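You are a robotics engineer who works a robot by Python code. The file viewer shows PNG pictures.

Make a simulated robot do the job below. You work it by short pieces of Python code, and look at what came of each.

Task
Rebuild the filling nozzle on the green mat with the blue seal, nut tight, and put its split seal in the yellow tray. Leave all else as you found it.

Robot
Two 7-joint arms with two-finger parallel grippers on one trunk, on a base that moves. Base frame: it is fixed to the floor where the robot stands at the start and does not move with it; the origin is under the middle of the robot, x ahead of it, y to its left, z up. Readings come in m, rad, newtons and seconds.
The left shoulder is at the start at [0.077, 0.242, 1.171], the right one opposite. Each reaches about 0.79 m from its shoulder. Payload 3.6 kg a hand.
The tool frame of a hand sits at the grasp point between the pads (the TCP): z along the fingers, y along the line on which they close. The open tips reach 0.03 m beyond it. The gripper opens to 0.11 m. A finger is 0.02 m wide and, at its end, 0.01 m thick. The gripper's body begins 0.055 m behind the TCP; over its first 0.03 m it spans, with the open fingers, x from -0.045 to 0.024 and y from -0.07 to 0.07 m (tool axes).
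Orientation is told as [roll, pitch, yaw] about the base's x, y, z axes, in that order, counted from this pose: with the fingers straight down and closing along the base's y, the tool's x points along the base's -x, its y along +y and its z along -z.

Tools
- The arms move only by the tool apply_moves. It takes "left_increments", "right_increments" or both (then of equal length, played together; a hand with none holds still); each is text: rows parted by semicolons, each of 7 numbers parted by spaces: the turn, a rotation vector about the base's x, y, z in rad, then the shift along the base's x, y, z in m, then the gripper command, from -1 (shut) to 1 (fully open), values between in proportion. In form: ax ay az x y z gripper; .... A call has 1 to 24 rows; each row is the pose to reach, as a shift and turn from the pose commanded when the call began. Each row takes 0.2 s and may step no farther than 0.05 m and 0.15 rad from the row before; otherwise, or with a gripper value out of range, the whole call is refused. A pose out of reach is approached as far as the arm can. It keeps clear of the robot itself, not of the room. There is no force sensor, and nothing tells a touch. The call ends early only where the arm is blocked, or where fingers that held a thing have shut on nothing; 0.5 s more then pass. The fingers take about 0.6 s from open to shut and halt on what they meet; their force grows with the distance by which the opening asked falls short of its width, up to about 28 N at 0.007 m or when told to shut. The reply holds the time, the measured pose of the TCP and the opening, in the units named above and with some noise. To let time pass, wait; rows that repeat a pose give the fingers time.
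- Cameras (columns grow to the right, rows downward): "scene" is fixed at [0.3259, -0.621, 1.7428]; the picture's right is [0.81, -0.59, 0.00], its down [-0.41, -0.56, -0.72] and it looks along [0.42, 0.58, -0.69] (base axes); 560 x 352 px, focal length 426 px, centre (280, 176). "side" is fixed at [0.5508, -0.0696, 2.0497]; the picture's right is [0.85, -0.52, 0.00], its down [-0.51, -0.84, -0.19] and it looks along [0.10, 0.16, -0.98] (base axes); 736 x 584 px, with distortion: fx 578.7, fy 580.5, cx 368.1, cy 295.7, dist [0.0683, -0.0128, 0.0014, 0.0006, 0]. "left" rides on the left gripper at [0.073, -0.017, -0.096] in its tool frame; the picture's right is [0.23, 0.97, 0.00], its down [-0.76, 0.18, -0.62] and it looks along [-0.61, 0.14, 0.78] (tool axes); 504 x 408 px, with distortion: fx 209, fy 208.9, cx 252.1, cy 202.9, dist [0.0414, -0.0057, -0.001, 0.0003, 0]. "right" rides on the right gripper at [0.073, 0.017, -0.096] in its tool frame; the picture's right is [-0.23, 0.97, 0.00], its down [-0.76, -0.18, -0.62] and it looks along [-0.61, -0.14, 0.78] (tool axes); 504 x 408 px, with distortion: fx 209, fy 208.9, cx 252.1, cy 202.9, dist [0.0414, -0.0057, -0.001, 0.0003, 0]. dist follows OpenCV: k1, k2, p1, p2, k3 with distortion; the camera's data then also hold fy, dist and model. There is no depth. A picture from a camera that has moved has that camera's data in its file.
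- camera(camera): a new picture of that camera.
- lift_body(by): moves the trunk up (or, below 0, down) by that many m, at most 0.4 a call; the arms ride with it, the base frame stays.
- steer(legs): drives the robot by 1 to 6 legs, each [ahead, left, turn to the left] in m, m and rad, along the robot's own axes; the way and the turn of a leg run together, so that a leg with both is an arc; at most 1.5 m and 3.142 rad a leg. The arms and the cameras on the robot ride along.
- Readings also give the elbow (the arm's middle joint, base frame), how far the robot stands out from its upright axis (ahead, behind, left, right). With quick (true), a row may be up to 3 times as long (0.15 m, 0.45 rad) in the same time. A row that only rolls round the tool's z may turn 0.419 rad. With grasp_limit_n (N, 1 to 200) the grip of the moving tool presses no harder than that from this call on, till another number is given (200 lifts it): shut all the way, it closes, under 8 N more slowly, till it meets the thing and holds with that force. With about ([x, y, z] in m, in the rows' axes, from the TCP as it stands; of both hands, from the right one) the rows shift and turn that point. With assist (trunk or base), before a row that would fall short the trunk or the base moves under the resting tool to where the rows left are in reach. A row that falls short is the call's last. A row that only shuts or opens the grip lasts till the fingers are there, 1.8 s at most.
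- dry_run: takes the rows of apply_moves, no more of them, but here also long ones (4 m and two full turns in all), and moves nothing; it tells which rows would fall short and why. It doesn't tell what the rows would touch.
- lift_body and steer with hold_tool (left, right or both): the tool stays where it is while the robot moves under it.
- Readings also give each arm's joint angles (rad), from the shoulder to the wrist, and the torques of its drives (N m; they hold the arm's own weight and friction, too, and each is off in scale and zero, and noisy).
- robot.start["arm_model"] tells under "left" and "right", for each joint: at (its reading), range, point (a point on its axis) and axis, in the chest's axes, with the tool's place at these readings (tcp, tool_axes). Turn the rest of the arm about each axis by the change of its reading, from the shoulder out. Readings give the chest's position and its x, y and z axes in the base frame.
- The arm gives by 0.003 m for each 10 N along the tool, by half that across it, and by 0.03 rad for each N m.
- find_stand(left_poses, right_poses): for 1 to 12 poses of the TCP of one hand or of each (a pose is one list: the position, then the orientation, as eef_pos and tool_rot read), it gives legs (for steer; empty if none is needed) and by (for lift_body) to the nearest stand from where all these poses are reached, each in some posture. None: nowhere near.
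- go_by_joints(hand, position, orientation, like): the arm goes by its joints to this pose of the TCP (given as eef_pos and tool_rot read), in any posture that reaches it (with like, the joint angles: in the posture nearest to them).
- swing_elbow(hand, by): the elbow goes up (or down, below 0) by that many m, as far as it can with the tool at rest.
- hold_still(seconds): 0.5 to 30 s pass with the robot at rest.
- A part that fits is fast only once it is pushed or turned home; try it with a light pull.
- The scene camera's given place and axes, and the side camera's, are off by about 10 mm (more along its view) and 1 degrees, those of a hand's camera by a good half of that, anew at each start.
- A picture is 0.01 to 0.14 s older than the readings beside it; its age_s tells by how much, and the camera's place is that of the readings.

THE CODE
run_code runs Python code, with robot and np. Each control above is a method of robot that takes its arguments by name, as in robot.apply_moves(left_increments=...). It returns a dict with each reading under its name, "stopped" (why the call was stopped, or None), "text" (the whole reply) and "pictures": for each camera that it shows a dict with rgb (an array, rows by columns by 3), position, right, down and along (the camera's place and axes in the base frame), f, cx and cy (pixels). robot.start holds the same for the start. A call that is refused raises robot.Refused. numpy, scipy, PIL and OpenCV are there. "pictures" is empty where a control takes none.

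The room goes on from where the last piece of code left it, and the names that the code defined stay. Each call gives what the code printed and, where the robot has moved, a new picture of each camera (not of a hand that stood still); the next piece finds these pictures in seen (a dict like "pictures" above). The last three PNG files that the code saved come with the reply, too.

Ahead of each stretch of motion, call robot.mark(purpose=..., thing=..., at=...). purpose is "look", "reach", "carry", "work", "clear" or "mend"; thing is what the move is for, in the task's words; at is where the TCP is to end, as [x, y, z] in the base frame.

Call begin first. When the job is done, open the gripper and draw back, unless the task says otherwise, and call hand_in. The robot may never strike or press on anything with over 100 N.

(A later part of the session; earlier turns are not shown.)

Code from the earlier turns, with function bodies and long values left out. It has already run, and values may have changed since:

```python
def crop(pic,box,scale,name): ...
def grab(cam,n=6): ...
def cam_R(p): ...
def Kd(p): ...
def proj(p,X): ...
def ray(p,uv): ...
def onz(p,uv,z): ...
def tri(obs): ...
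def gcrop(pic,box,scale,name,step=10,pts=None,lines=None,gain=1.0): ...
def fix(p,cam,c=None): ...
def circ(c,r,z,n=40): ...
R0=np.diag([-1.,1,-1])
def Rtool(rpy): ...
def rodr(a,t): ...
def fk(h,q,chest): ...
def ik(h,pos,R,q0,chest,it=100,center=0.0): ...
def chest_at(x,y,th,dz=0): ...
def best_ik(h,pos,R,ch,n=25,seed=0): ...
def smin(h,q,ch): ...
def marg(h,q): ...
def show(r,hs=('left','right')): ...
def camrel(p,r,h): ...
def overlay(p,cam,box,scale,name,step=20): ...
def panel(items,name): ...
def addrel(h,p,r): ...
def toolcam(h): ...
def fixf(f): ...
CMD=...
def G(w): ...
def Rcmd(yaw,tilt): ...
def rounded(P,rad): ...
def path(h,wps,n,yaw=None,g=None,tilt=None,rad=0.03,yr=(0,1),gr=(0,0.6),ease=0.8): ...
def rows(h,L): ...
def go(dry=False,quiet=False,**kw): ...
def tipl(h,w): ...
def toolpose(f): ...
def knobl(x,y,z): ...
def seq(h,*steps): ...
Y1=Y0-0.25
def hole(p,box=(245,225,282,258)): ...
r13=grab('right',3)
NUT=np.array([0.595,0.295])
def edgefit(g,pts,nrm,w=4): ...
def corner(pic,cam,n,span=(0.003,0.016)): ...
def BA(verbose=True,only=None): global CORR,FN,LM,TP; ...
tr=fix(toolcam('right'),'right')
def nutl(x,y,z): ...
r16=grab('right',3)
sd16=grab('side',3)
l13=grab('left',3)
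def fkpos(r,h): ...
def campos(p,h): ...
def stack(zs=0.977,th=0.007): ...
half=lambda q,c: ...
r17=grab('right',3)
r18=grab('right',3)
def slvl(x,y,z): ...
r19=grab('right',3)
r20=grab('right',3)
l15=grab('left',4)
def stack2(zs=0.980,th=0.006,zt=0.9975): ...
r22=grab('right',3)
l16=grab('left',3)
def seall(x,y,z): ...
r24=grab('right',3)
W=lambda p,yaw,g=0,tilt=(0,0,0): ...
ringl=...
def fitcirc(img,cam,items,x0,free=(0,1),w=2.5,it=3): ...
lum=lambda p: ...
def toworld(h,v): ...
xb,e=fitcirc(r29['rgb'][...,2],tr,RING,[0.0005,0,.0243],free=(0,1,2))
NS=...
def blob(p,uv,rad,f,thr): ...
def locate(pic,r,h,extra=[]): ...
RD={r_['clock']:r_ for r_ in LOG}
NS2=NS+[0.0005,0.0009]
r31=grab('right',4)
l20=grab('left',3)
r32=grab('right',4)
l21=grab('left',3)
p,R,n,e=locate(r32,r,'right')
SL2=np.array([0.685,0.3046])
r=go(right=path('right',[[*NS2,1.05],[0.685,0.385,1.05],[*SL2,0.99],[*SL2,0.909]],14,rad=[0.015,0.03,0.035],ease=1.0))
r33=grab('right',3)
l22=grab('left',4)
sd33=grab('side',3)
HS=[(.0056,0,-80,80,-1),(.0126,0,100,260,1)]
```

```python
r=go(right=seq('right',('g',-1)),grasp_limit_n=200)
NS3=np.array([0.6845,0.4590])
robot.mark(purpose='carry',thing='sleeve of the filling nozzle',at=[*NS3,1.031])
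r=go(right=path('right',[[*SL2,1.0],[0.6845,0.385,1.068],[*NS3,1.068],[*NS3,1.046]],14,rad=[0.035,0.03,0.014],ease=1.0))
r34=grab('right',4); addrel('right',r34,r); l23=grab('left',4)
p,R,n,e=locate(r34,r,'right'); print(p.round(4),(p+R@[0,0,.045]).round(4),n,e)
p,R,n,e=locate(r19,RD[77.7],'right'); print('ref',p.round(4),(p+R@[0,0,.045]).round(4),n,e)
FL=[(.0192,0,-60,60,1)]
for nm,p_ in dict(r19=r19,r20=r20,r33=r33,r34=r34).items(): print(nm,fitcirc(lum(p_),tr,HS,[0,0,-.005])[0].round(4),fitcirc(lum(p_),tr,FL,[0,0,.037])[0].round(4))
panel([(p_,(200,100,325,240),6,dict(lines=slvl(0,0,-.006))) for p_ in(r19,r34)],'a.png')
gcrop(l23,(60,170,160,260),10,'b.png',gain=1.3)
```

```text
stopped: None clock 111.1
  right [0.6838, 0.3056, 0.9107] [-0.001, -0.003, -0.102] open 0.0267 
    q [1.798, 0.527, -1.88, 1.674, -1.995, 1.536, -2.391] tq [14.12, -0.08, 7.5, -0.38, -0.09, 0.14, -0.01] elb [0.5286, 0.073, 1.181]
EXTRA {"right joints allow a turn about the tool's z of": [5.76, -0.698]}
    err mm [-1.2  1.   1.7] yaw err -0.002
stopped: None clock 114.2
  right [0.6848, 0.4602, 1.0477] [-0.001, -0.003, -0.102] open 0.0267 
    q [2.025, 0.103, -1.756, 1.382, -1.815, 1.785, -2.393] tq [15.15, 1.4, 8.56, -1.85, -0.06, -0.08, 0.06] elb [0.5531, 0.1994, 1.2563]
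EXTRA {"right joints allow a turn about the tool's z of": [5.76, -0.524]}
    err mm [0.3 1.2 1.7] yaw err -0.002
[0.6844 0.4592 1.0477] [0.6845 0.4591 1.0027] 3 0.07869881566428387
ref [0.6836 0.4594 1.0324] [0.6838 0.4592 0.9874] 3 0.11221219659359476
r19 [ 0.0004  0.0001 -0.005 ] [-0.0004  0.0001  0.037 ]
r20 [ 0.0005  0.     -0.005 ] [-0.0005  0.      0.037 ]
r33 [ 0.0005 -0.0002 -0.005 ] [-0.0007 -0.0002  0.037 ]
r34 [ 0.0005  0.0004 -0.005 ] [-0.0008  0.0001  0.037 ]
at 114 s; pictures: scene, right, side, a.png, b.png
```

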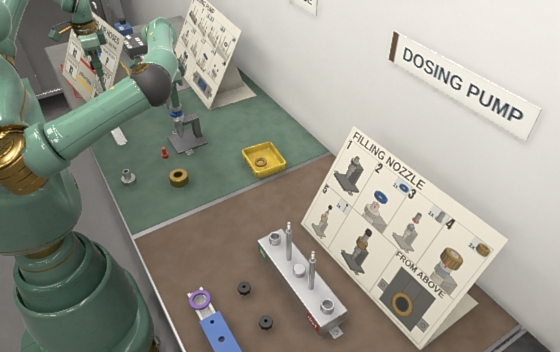

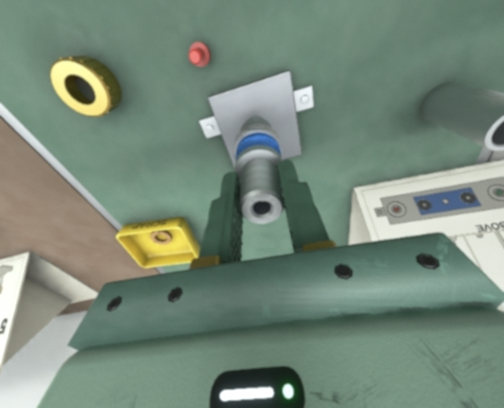

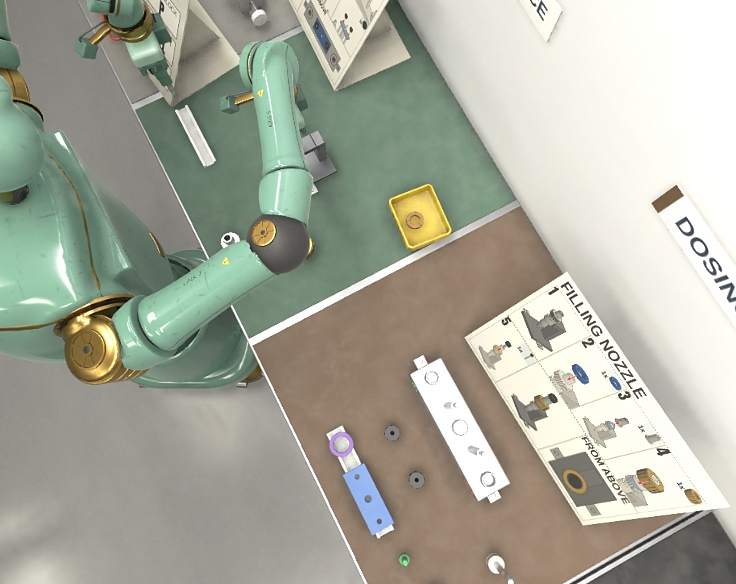

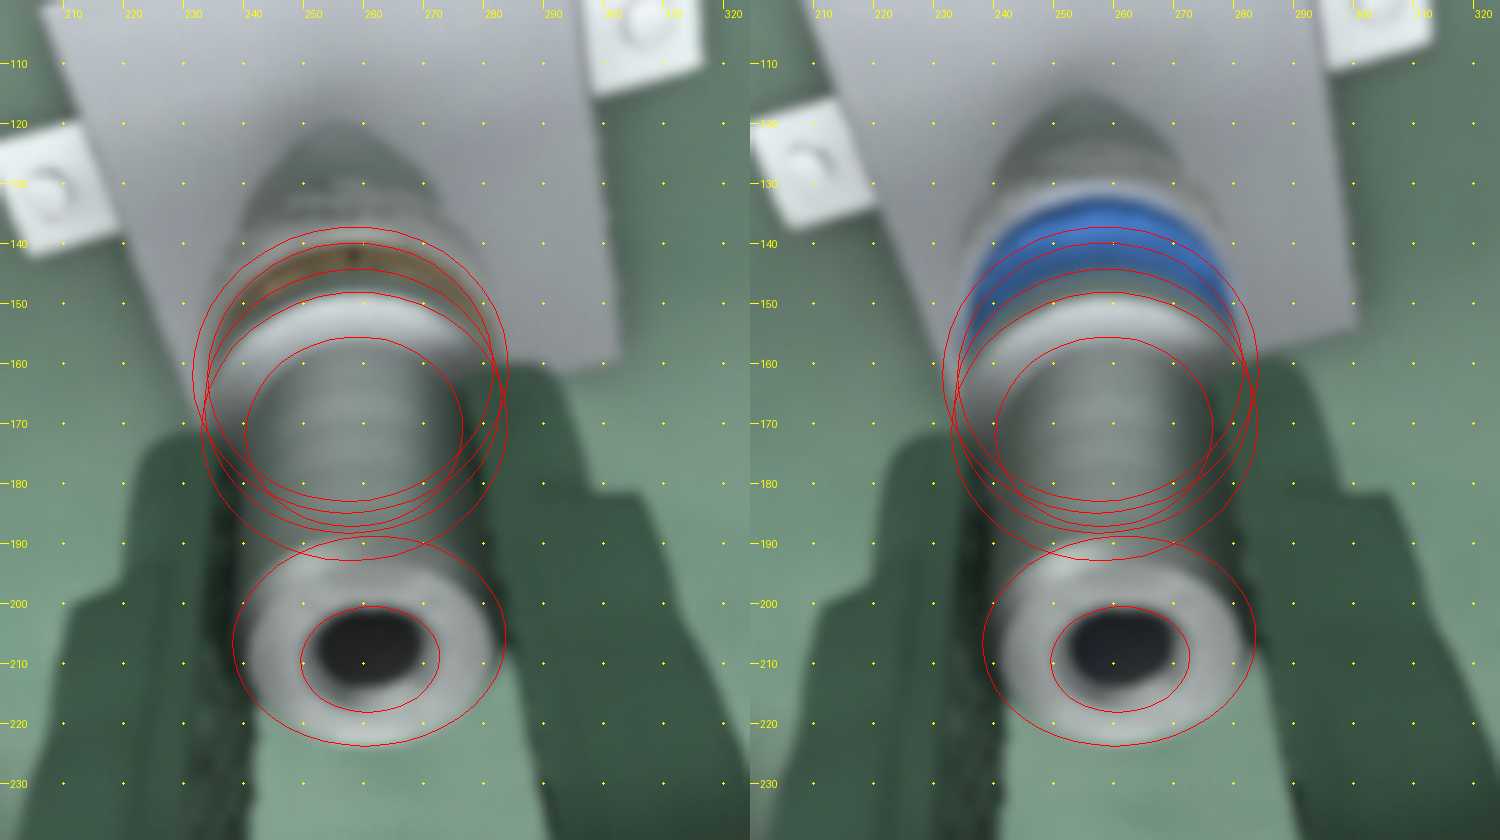

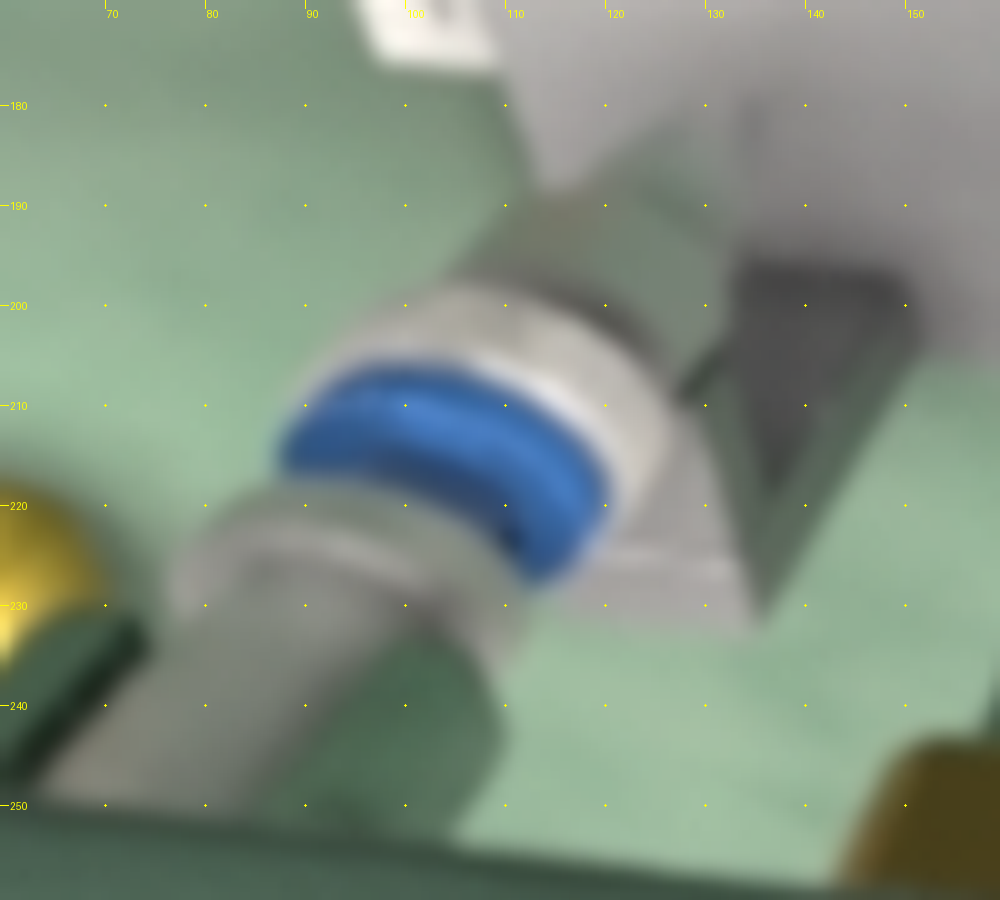

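```python
NS4=NS3+[-0.0009,0]
robot.mark(purpose='work',thing='sleeve of the filling nozzle',at=[*NS4,1.031])
r=go(right=seq('right',dict(wps=[[*NS4,1.0425]],n=2,ease=0),dict(wps=[[*NS4,1.0285]],n=6,ease=0.2)))
r35=grab('right',4); addrel('right',r35,r); l24=grab('left',4)
p,R,n,e=locate(r35,r,'right'); print(p.round(4),(p+R@[0,0,.045]).round(4),n,e)
for nm,p_ in dict(r19=r19,r35=r35).items(): print(nm,fitcirc(lum(p_),tr,HS,[0,0,-.005])[0].round(4),fitcirc(lum(p_),tr,FL,[0,0,.037])[0].round(4))
panel([(p_,(200,100,325,240),6,dict(lines=slvl(0,0,-.006))) for p_ in(r19,r35)],'a.png')
panel([(p_,(65,185,135,255),10) for p_ in(l13,l24)],'b.png')
```

```text
stopped: None clock 115.9
  right [0.682, 0.4593, 1.0327] [-0.001, -0.003, -0.1] open 0.0267 
    q [1.998, 0.105, -1.765, 1.396, -1.827, 1.759, -2.368] tq [11.62, 0.43, 5.32, -1.19, -0.21, -0.42, 0.04] elb [0.5571, 0.2003, 1.2468]
EXTRA {"right joints allow a turn about the tool's z of": [5.76, -0.524]}
    err mm [-1.6  0.3  4.2] yaw err 0.0
[0.6826 0.4594 1.0333] [0.6827 0.4593 0.9883] 3 0.08020337654162159
r19 [ 0.0004  0.0001 -0.005 ] [-0.0004  0.0001  0.037 ]
r35 [ 0.0005  0.0004 -0.005 ] [-0.0009  0.0002  0.037 ]
at 116 s; pictures: scene, right, side, a.png, b.png
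```

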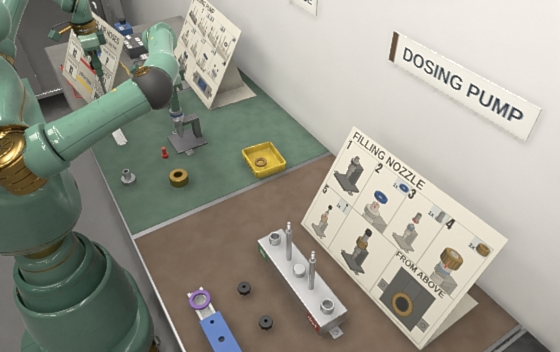

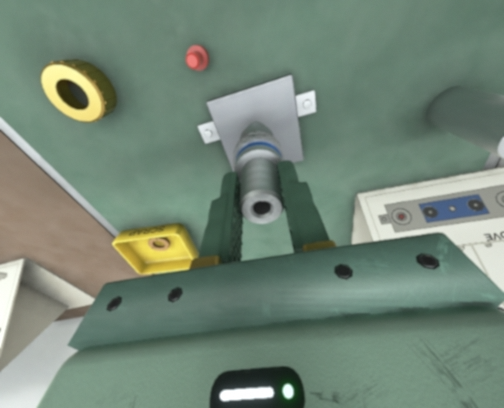

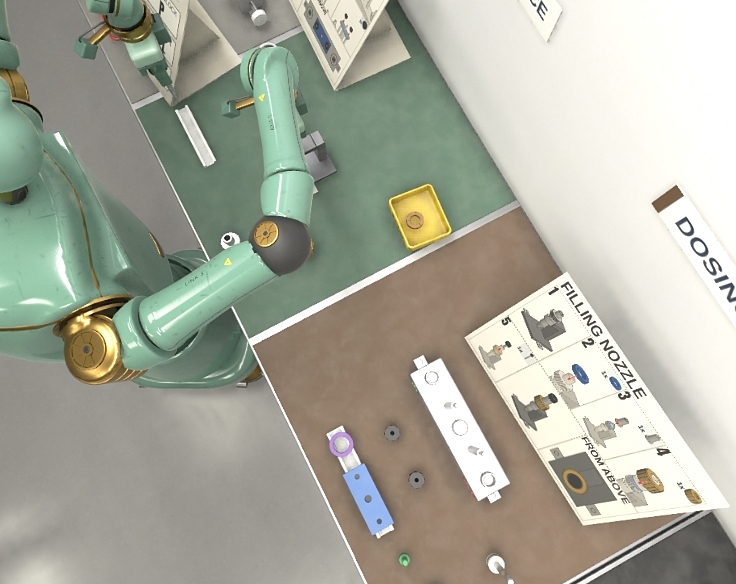

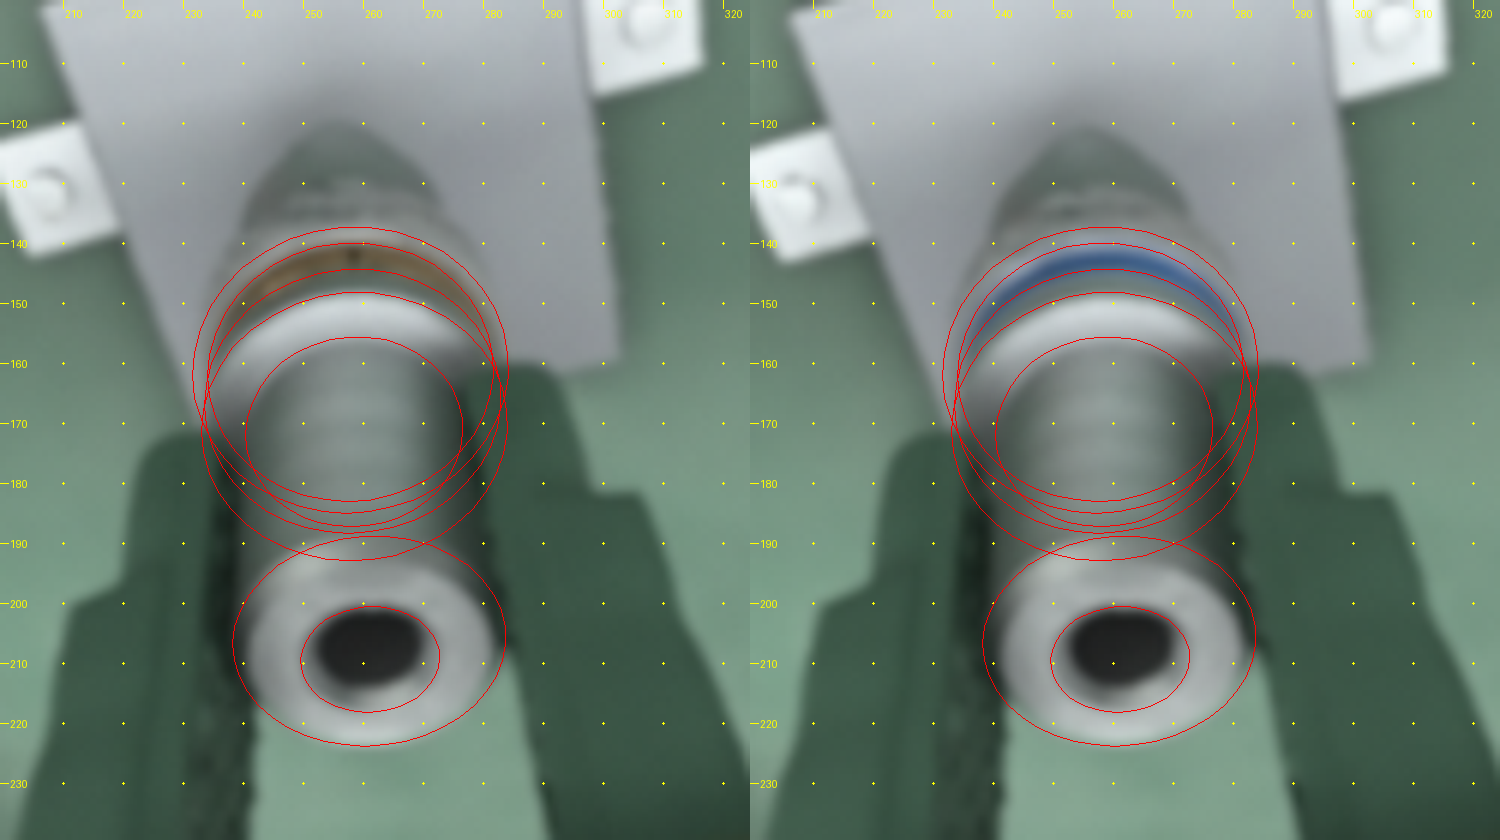

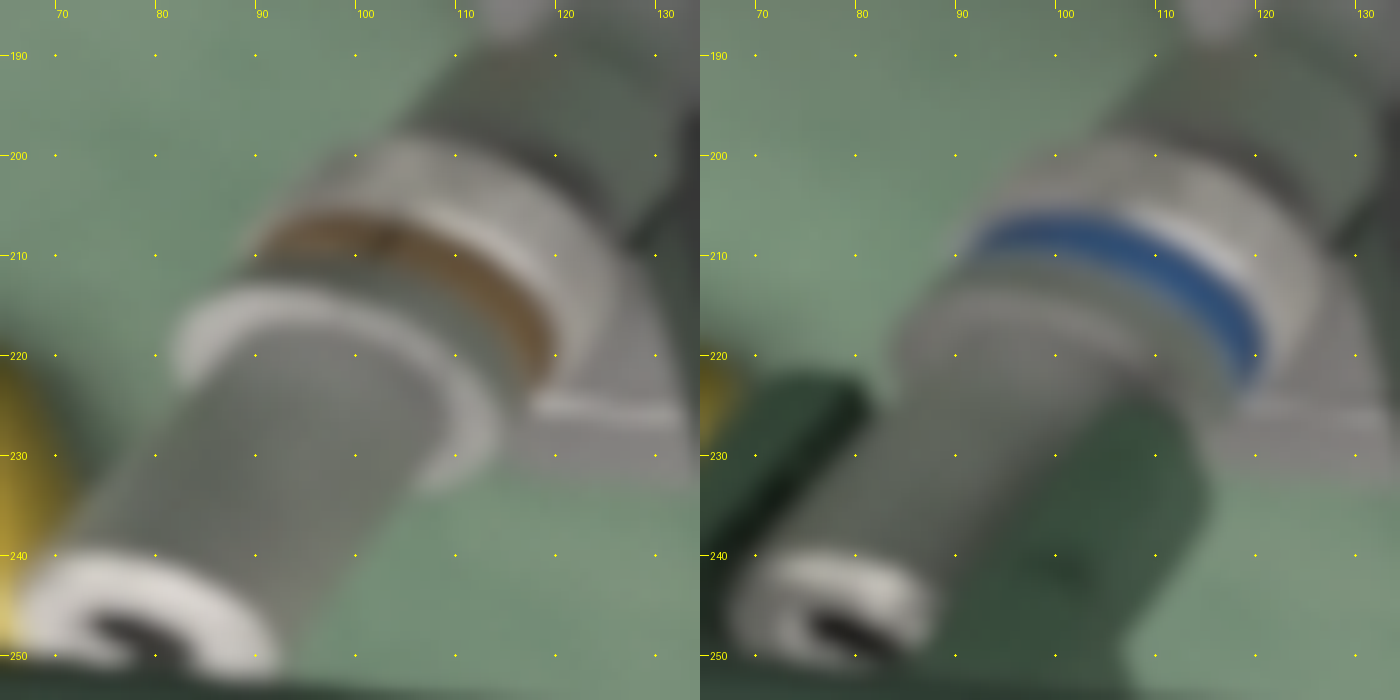

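```python
robot.mark(purpose='clear',thing='sleeve of the filling nozzle',at=[*NS4,1.031])
r=go(right=seq('right',dict(wps=[[*NS4,1.0312]],n=1),('g',G(0.052))))
r36=grab('right',2); addrel('right',r36,r)
robot.mark(purpose='reach',thing='nut of the filling nozzle',at=[*NUT,0.8955])
r=go(right=path('right',[[*NS4,1.086],[0.65,0.395,1.08],[*NUT,0.975],[*NUT,0.8955]],15,yaw=2*np.pi+0.1,yr=(0.3,0.7),g=G(0.076),gr=(0.2,0.6),rad=[0.015,0.03,0.035],ease=1.0))
r37=grab('right',3); addrel('right',r37,r); l25=grab('left',4); sd37=grab('side',3)
NH=[(.0138,0,0,354,-1)]
for nm,p_ in dict(r16=r16,r17=r17,r37=r37).items(): print(nm,fitcirc(p_['rgb'][...,0],tr,NH,[0,0,.0015]),fitcirc(p_['rgb'][...,0],tr,NH,[0,0,.0015],free=(0,1,2)))
print(campos(r37,'right'),fkpos(r,'right'))
panel([(p_,(200,110,325,240),6,dict(lines=nutl(0,0,.002),gain=1.2)) for p_ in(r16,r37)],'a.png')
panel([(l13,(65,185,135,255),8),(l25,(65,185,135,255),8),(sd16,(275,118,308,165),8),(sd37,(275,118,308,165),8)],'b.png')
```

```text
stopped: None clock 116.7
  right [0.6829, 0.4603, 1.0319] [-0.001, -0.003, -0.1] open 0.0517 
    q [1.997, 0.103, -1.765, 1.396, -1.827, 1.758, -2.368] tq [15.05, 1.05, 7.78, -1.37, -0.02, 0.0, 0.05] elb [0.5573, 0.1989, 1.2484]
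EXTRA {"right joints allow a turn about the tool's z of": [5.76, -0.524]}
    err mm [-0.7  1.3  0.7] yaw err 0.0
stopped: None clock 120.0
  right [0.5937, 0.2946, 0.8964] [-0.001, -0.001, 0.1] open 0.0754 
    q [1.798, 0.668, -1.937, 2.054, -2.114, 1.496, -2.316] tq [12.33, 0.05, 7.99, 0.83, -0.02, -0.05, 0.02] elb [0.5102, 0.0348, 1.1788]
EXTRA {"right joints allow a turn about the tool's z of": [5.76, -0.698]}
    err mm [-1.3 -0.4  0.9] yaw err 0.0
r16 (array([-0.0003427 , -0.00002605,  0.0015    ]), np.float64(0.1330560583290425)) (array([-0.00063423, -0.00006324,  0.00189797]), np.float64(0.10706348704403847))
r17 (array([-0.00071699,  0.00016369,  0.0015    ]), np.float64(0.1272713036557679)) (array([-0.00096979,  0.00012475,  0.0018431 ]), np.float64(0.10300711536891209))
r37 (array([-0.00119092,  0.00008337,  0.0015    ]), np.float64(0.16655509792152456)) (array([-0.00167761,  0.0000028 ,  0.00213982]), np.float64(0.119846280739819))
[0.59571553 0.29553222 0.89464156] (array([0.59414374, 0.29339165, 0.89430747]), array([-0.00049489, -0.00116441,  0.09936373]))
at 120 s; pictures: scene, right, side, a.png, b.png
```

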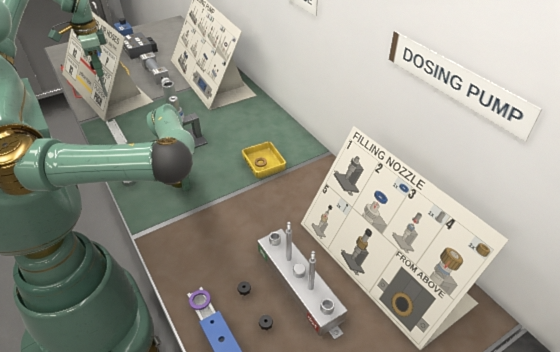

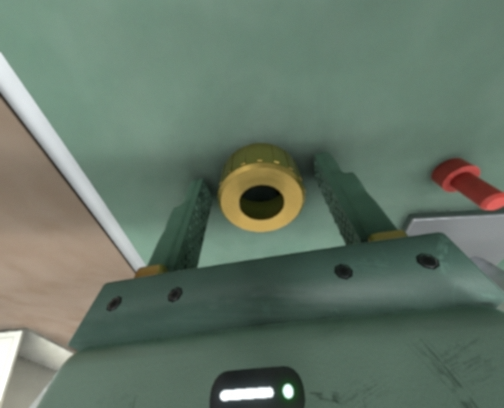

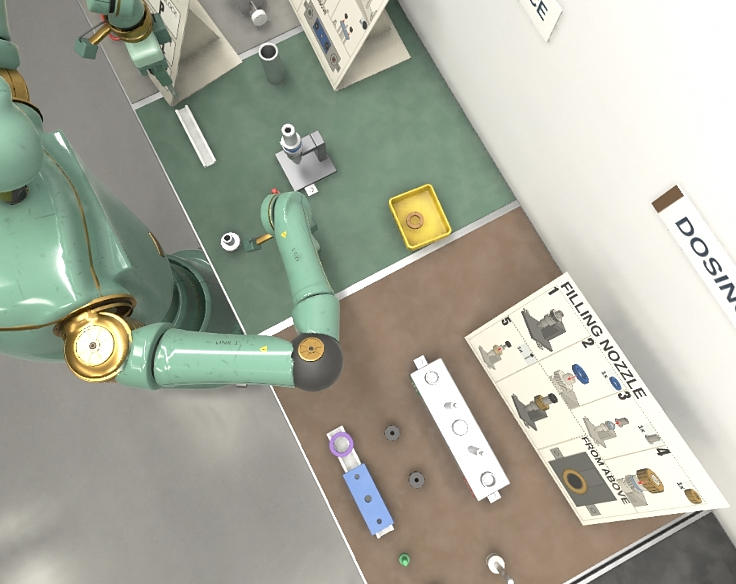

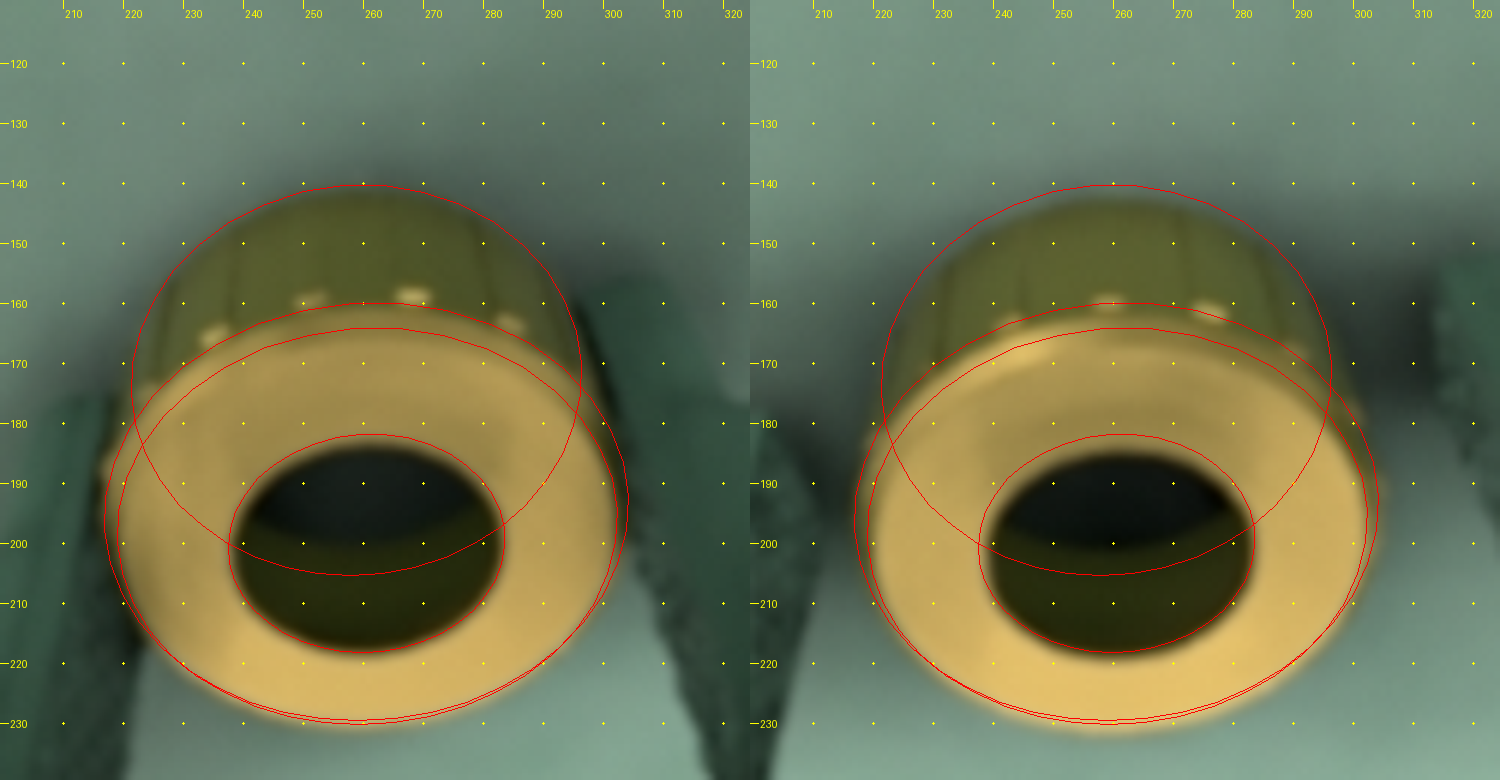

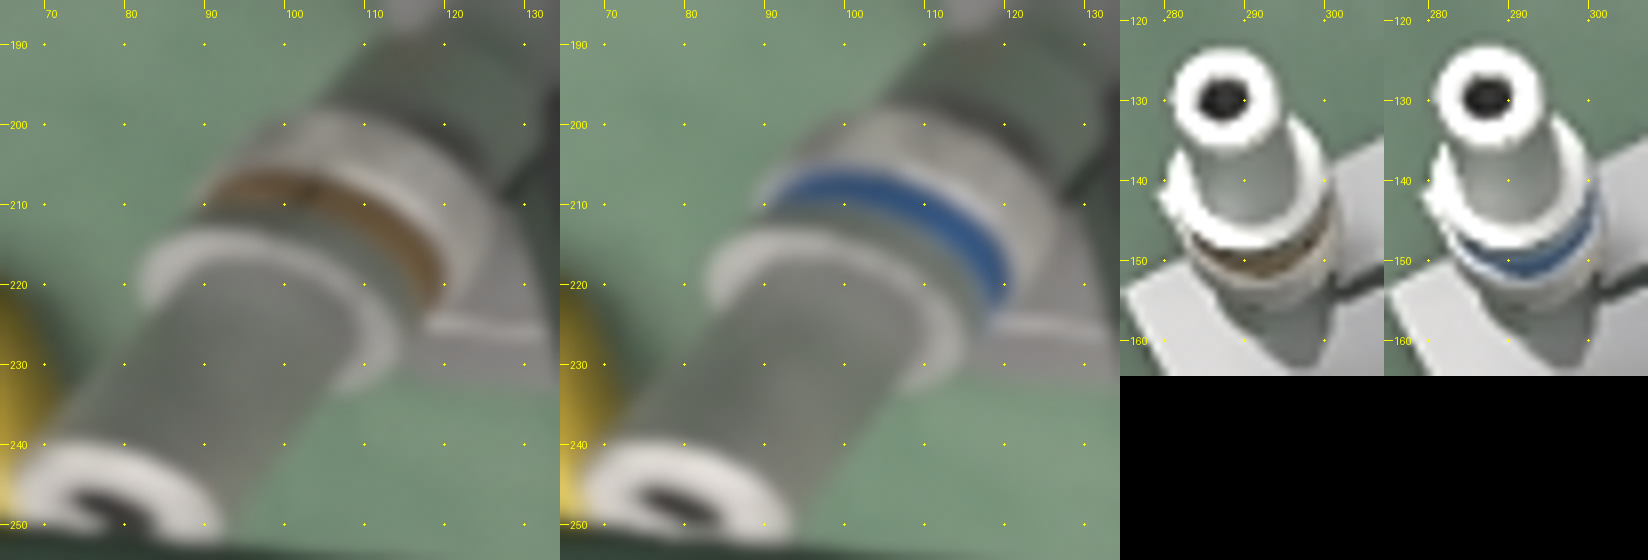

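```python
NU2=NUT+[0.0009,0]
r=go(right=seq('right',dict(wps=[[*NU2,0.8955]],n=1,g=G(0.064),gr=(0,1)),('g',-1)))
r38=grab('right',3); addrel('right',r38,r)
xn,e=fitcirc(r38['rgb'][...,0],tr,NH,[0,0,.0017]); print(xn,e)
YT=2*np.pi+0.3
NN=np.array([0.6840,0.4589])-(Rcmd(YT,np.zeros(3)).as_matrix()@R0@np.array([xn[0],xn[1],0]))[:2]; print(NN)
robot.mark(purpose='carry',thing='nut of the filling nozzle',at=[*NN,1.008])
L=path('right',[[*NU2,0.975],[0.648,0.39,1.088],[*NN,1.088],[*NN,1.051]],16,yaw=YT,yr=(0.6,1),rad=[0.035,0.03,0.016],ease=1.0)
d=go(right=L,dry=True)
if 'every row' in d['text']:
    r=go(right=L)
    r39=grab('right',4); addrel('right',r39,r); l26=grab('left',3)
    p,R,n,e=locate(r39,r,'right'); print(p.round(4),(p+R@[xn[0],xn[1],.006]).round(4),n,e)
    gcrop(r39,(200,110,325,240),9,'a.png',lines=nutl(xn[0],xn[1],.002)[3:]+[proj(tr,circ(xn,a_,p[2]-1.0364)) for a_ in(.0056,.0126)],gain=1.3)
```

```text
stopped: None clock 121.3
  right [0.5944, 0.2942, 0.8972] [-0.001, -0.001, 0.1] open 0.0533 
    q [1.799, 0.668, -1.937, 2.053, -2.112, 1.496, -2.318] tq [12.11, 0.23, 7.47, 0.34, -0.11, -0.17, -0.04] elb [0.5046, 0.0305, 1.1765]
EXTRA {"right joints allow a turn about the tool's z of": [5.76, -0.698]}
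    err mm [-1.5 -0.8  1.7] yaw err 0.0
[-0.00028196  0.00005266  0.0017    ] 0.20596965409391835
[0.6837462  0.45876636]
dry: every row is in reach
stopped: None clock 124.8
  right [0.683, 0.459, 1.0506] [-0.001, -0.001, 0.296] open 0.0533 
    q [2.047, 0.098, -1.777, 1.381, -1.778, 1.768, -2.789] tq [15.38, 1.67, 8.39, -2.1, -0.04, -0.04, 0.02] elb [0.5551, 0.2003, 1.2625]
EXTRA {"right joints allow a turn about the tool's z of": [6.283, -0.175]}
    err mm [-0.7  0.2 -0.4] yaw err -0.004
[0.6838 0.4598 1.051 ] [0.684 0.46  1.045] 3 0.09340881830540546
at 125 s; pictures: scene, right, side, a.png
```

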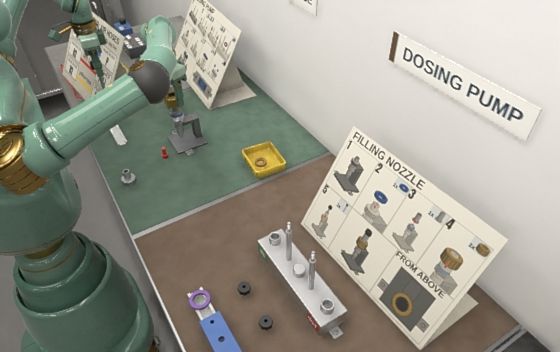

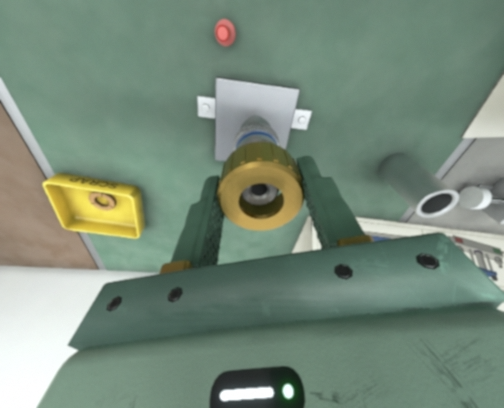

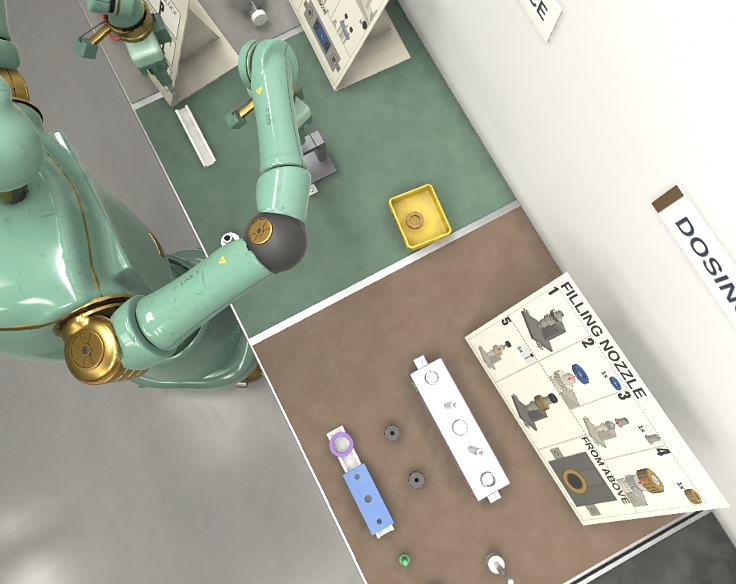

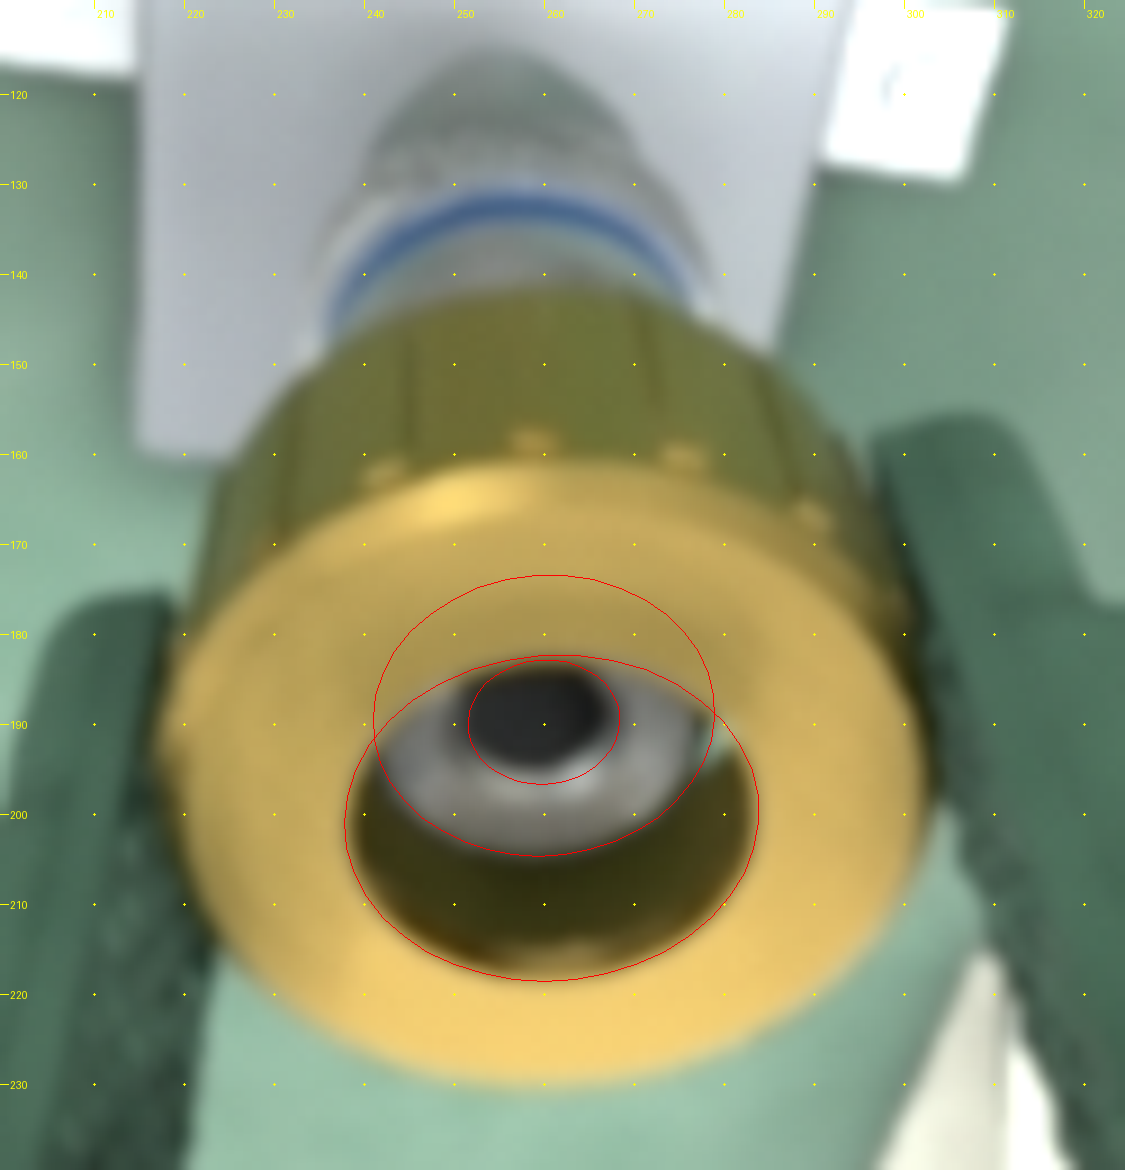

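```python
NN2=NN+[0.0001,-0.0007]
robot.mark(purpose='work',thing='nut of the filling nozzle',at=[*NN2,1.0065])
r=go(right=seq('right',dict(wps=[[*NN2,1.047]],n=2,ease=0),dict(wps=[[*NN2,1.035]],n=4,ease=0)))
r40=grab('right',3); addrel('right',r40,r)
p,R,n,e=locate(r40,r,'right'); print(p.round(4),(p+R@[xn[0],xn[1],.03]).round(4),n,e)
if p[2]<1.0375:
    r=go(right=path('right',[[*NN2,1.0055]],8,ease=0.6))
    r41=grab('right',3); addrel('right',r41,r); print(hole(r41))
    p,R,n,e=locate(r41,r,'right'); print(p.round(4),(p+R@[xn[0],xn[1],.03]).round(4),n,e)
    panel([(p_,(200,120,325,265),6,dict(lines=nutl(0,0,.002),gain=1.3)) for p_ in(r13,r41)],'a.png')
```

```text
stopped: None clock 126.2
  right [0.6825, 0.4577, 1.0351] [-0.001, -0.001, 0.296] open 0.0533 
    q [2.018, 0.105, -1.787, 1.398, -1.792, 1.738, -2.765] tq [15.55, 1.24, 8.21, -1.84, -0.06, 0.03, 0.0] elb [0.5523, 0.1996, 1.2515]
EXTRA {"right joints allow a turn about the tool's z of": [6.109, -0.175]}
    err mm [-1.3 -0.4  0.1] yaw err -0.004
[0.6834 0.4584 1.0357] [0.6837 0.4584 1.0057] 3 0.15628367037190927
stopped: None clock 128.0
  right [0.6829, 0.4593, 1.0076] [-0.001, -0.002, 0.296] open 0.0533 
    q [1.969, 0.105, -1.805, 1.414, -1.817, 1.688, -2.726] tq [13.25, 0.12, 6.03, -0.83, 0.27, 0.46, -0.03] elb [0.5556, 0.2009, 1.2376]
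EXTRA {"right joints allow a turn about the tool's z of": [6.109, -0.175]}
    err mm [-0.9  1.2  2.1] yaw err -0.004
[263.39098759 238.28540591]
[0.6833 0.4589 1.0082] [0.6837 0.459  0.9782] 3 0.1639376910621767
at 128 s; pictures: scene, right, side, a.png
```

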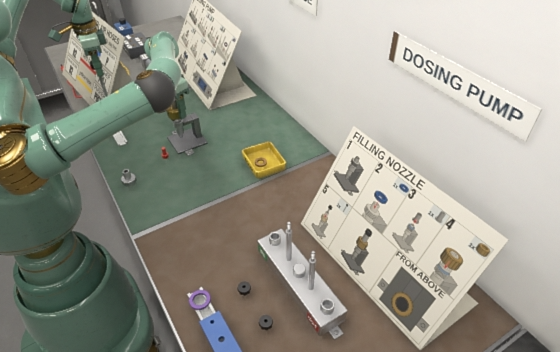

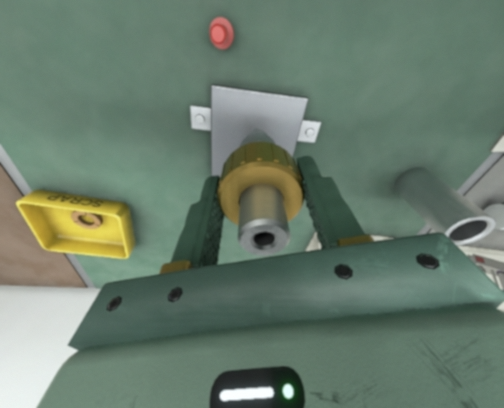

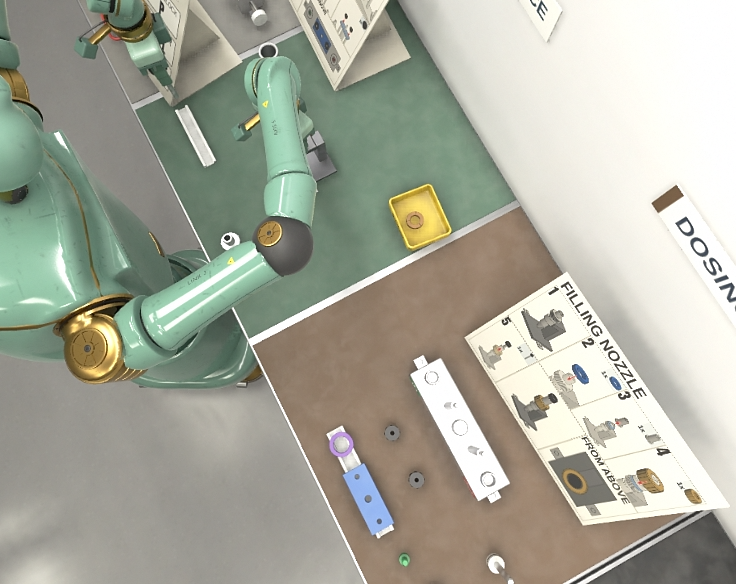

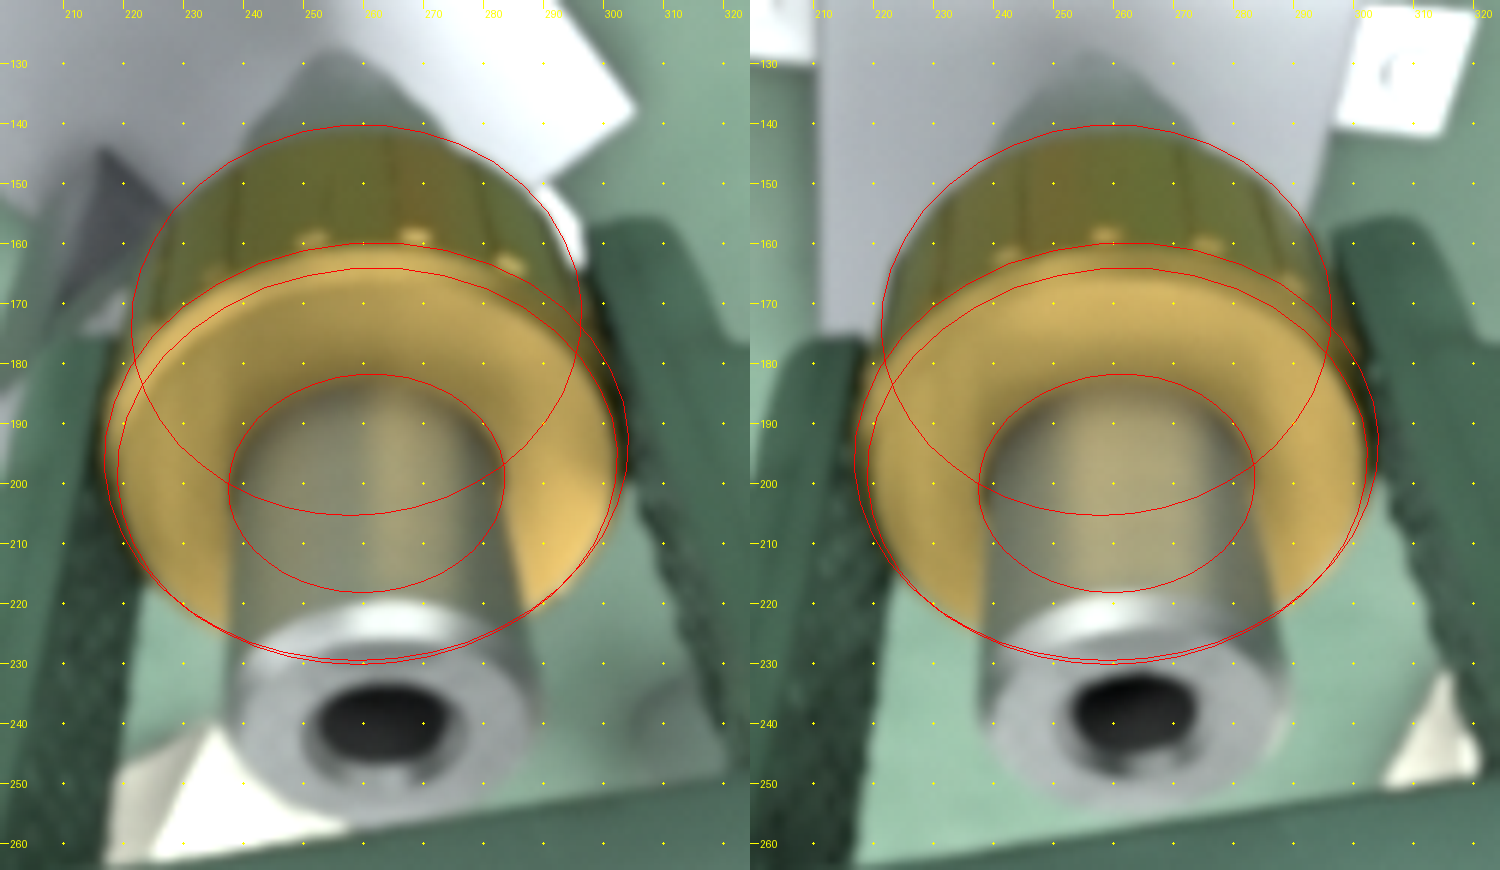

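```python
NR=np.array([0.6840,0.4586])
robot.mark(purpose='work',thing='nut of the filling nozzle',at=[*NR,1.002])
r=go(right=seq('right',dict(wps=[[*NR,1.0053]],n=3,yaw=YT-0.45,ease=0),dict(wps=[[*NR,1.0043]],n=16,yaw=Y1,ease=0)))
r42=grab('right',3); addrel('right',r42,r); print(hole(r42))
panel([(p_,(200,120,325,265),6,dict(lines=nutl(0,0,.002),gain=1.3)) for p_ in(r41,r42)],'a.png')
```

```text
stopped: None clock 132.4
  right [0.6829, 0.4585, 1.0059] [0.0, -0.003, 1.016] open 0.0533 
    q [1.604, 0.099, -1.309, 1.408, -2.548, 2.246, 2.557] tq [14.56, -1.43, 7.22, 1.19, 0.17, 0.1, 0.01] elb [0.5624, 0.1998, 1.139]
EXTRA {"right joints allow a turn about the tool's z of": [0.524, -5.76]}
    err mm [-1.1 -0.1  1.6] yaw err 0.0
[263.66607901 240.8393898 ]
at 132 s; pictures: scene, right, side, a.png
```

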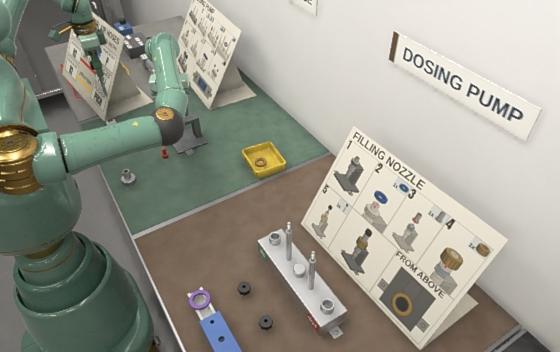

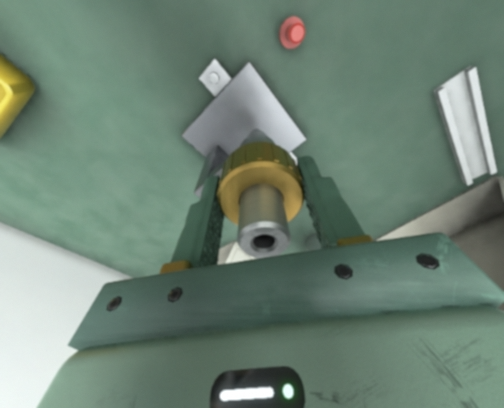

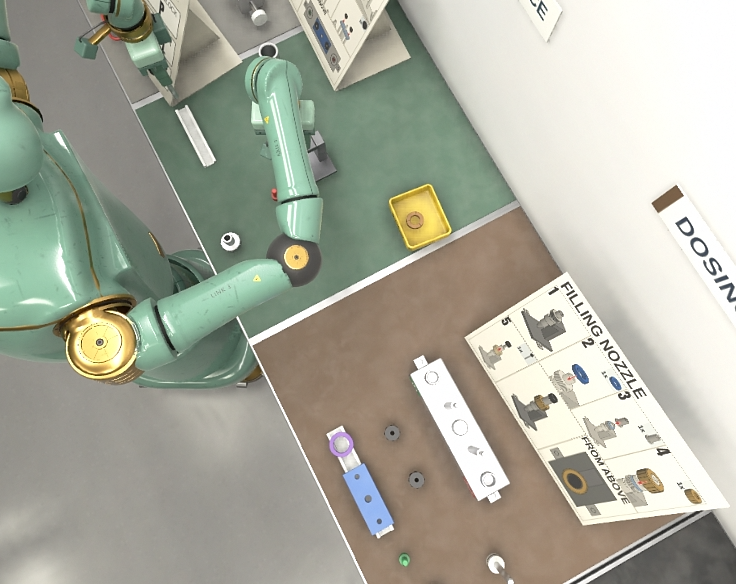

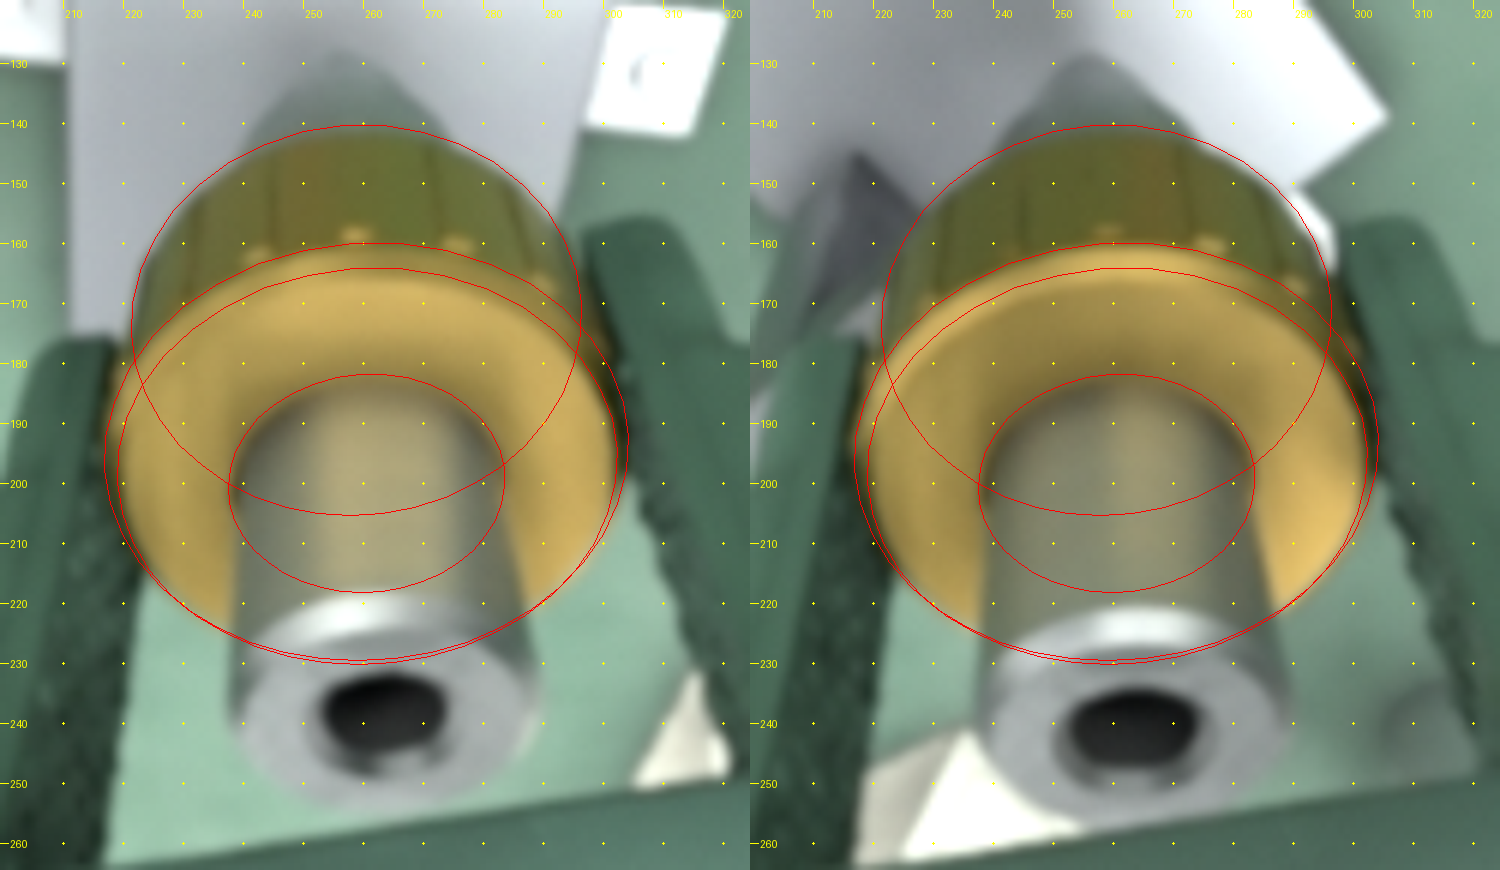

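```python
def rewind(z,yaw):
    n=int(np.ceil(abs(yaw-CMD['right']['yaw'])/0.4))
    L=seq('right',dict(wps=[[*NR,z]],n=1,g=-1),('g',G(0.07)),dict(wps=[[*NR,z]],n=n,yaw=yaw,ease=0),dict(wps=[[*NR,z]],n=1),('g',-1))
    assert 'every row' in go(right=L,dry=True)['text']
    return go(right=L)
r=rewind(1.0057,YT)
r43=grab('right',3); addrel('right',r43,r); print(hole(r43))
L=path('right',[[*NR,1.0033]],17,yaw=Y1+0.1,ease=0); assert 'every row' in go(right=L,dry=True)['text']
r=go(right=L)
r44=grab('right',3); addrel('right',r44,r); print(hole(r44))
panel([(p_,(200,120,325,265),6,dict(lines=nutl(0,0,.002),gain=1.3)) for p_ in(r43,r44)],'a.png')
```

```text
dry: every row is in reach
stopped: None clock 137.1
  right [0.6825, 0.4589, 1.0062] [0.002, -0.008, 0.302] open 0.0538 
    q [1.984, 0.103, -1.827, 1.415, -1.785, 1.656, -2.723] tq [14.99, 0.98, 7.05, -1.95, -0.25, -0.28, -0.05] elb [0.5551, 0.2002, 1.2395]
EXTRA {"right joints allow a turn about the tool's z of": [6.109, -0.175]}
    err mm [-1.5  0.3  0.5] yaw err 0.002
[264.11051542 240.70749834]
dry: every row is in reach
stopped: None clock 141.0
  right [0.6834, 0.4577, 1.0042] [0.004, -0.006, 1.11] open 0.0538 
    q [1.634, 0.11, -1.353, 1.41, -2.466, 2.182, 2.51] tq [13.5, -0.77, 7.33, 1.06, 0.12, 0.11, 0.05] elb [0.5618, 0.1982, 1.1445]
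EXTRA {"right joints allow a turn about the tool's z of": [0.698, -5.76]}
    err mm [-0.6 -0.9  0.9] yaw err -0.006
[263.92309097 243.52912391]
at 141 s; pictures: scene, right, side, a.png
```

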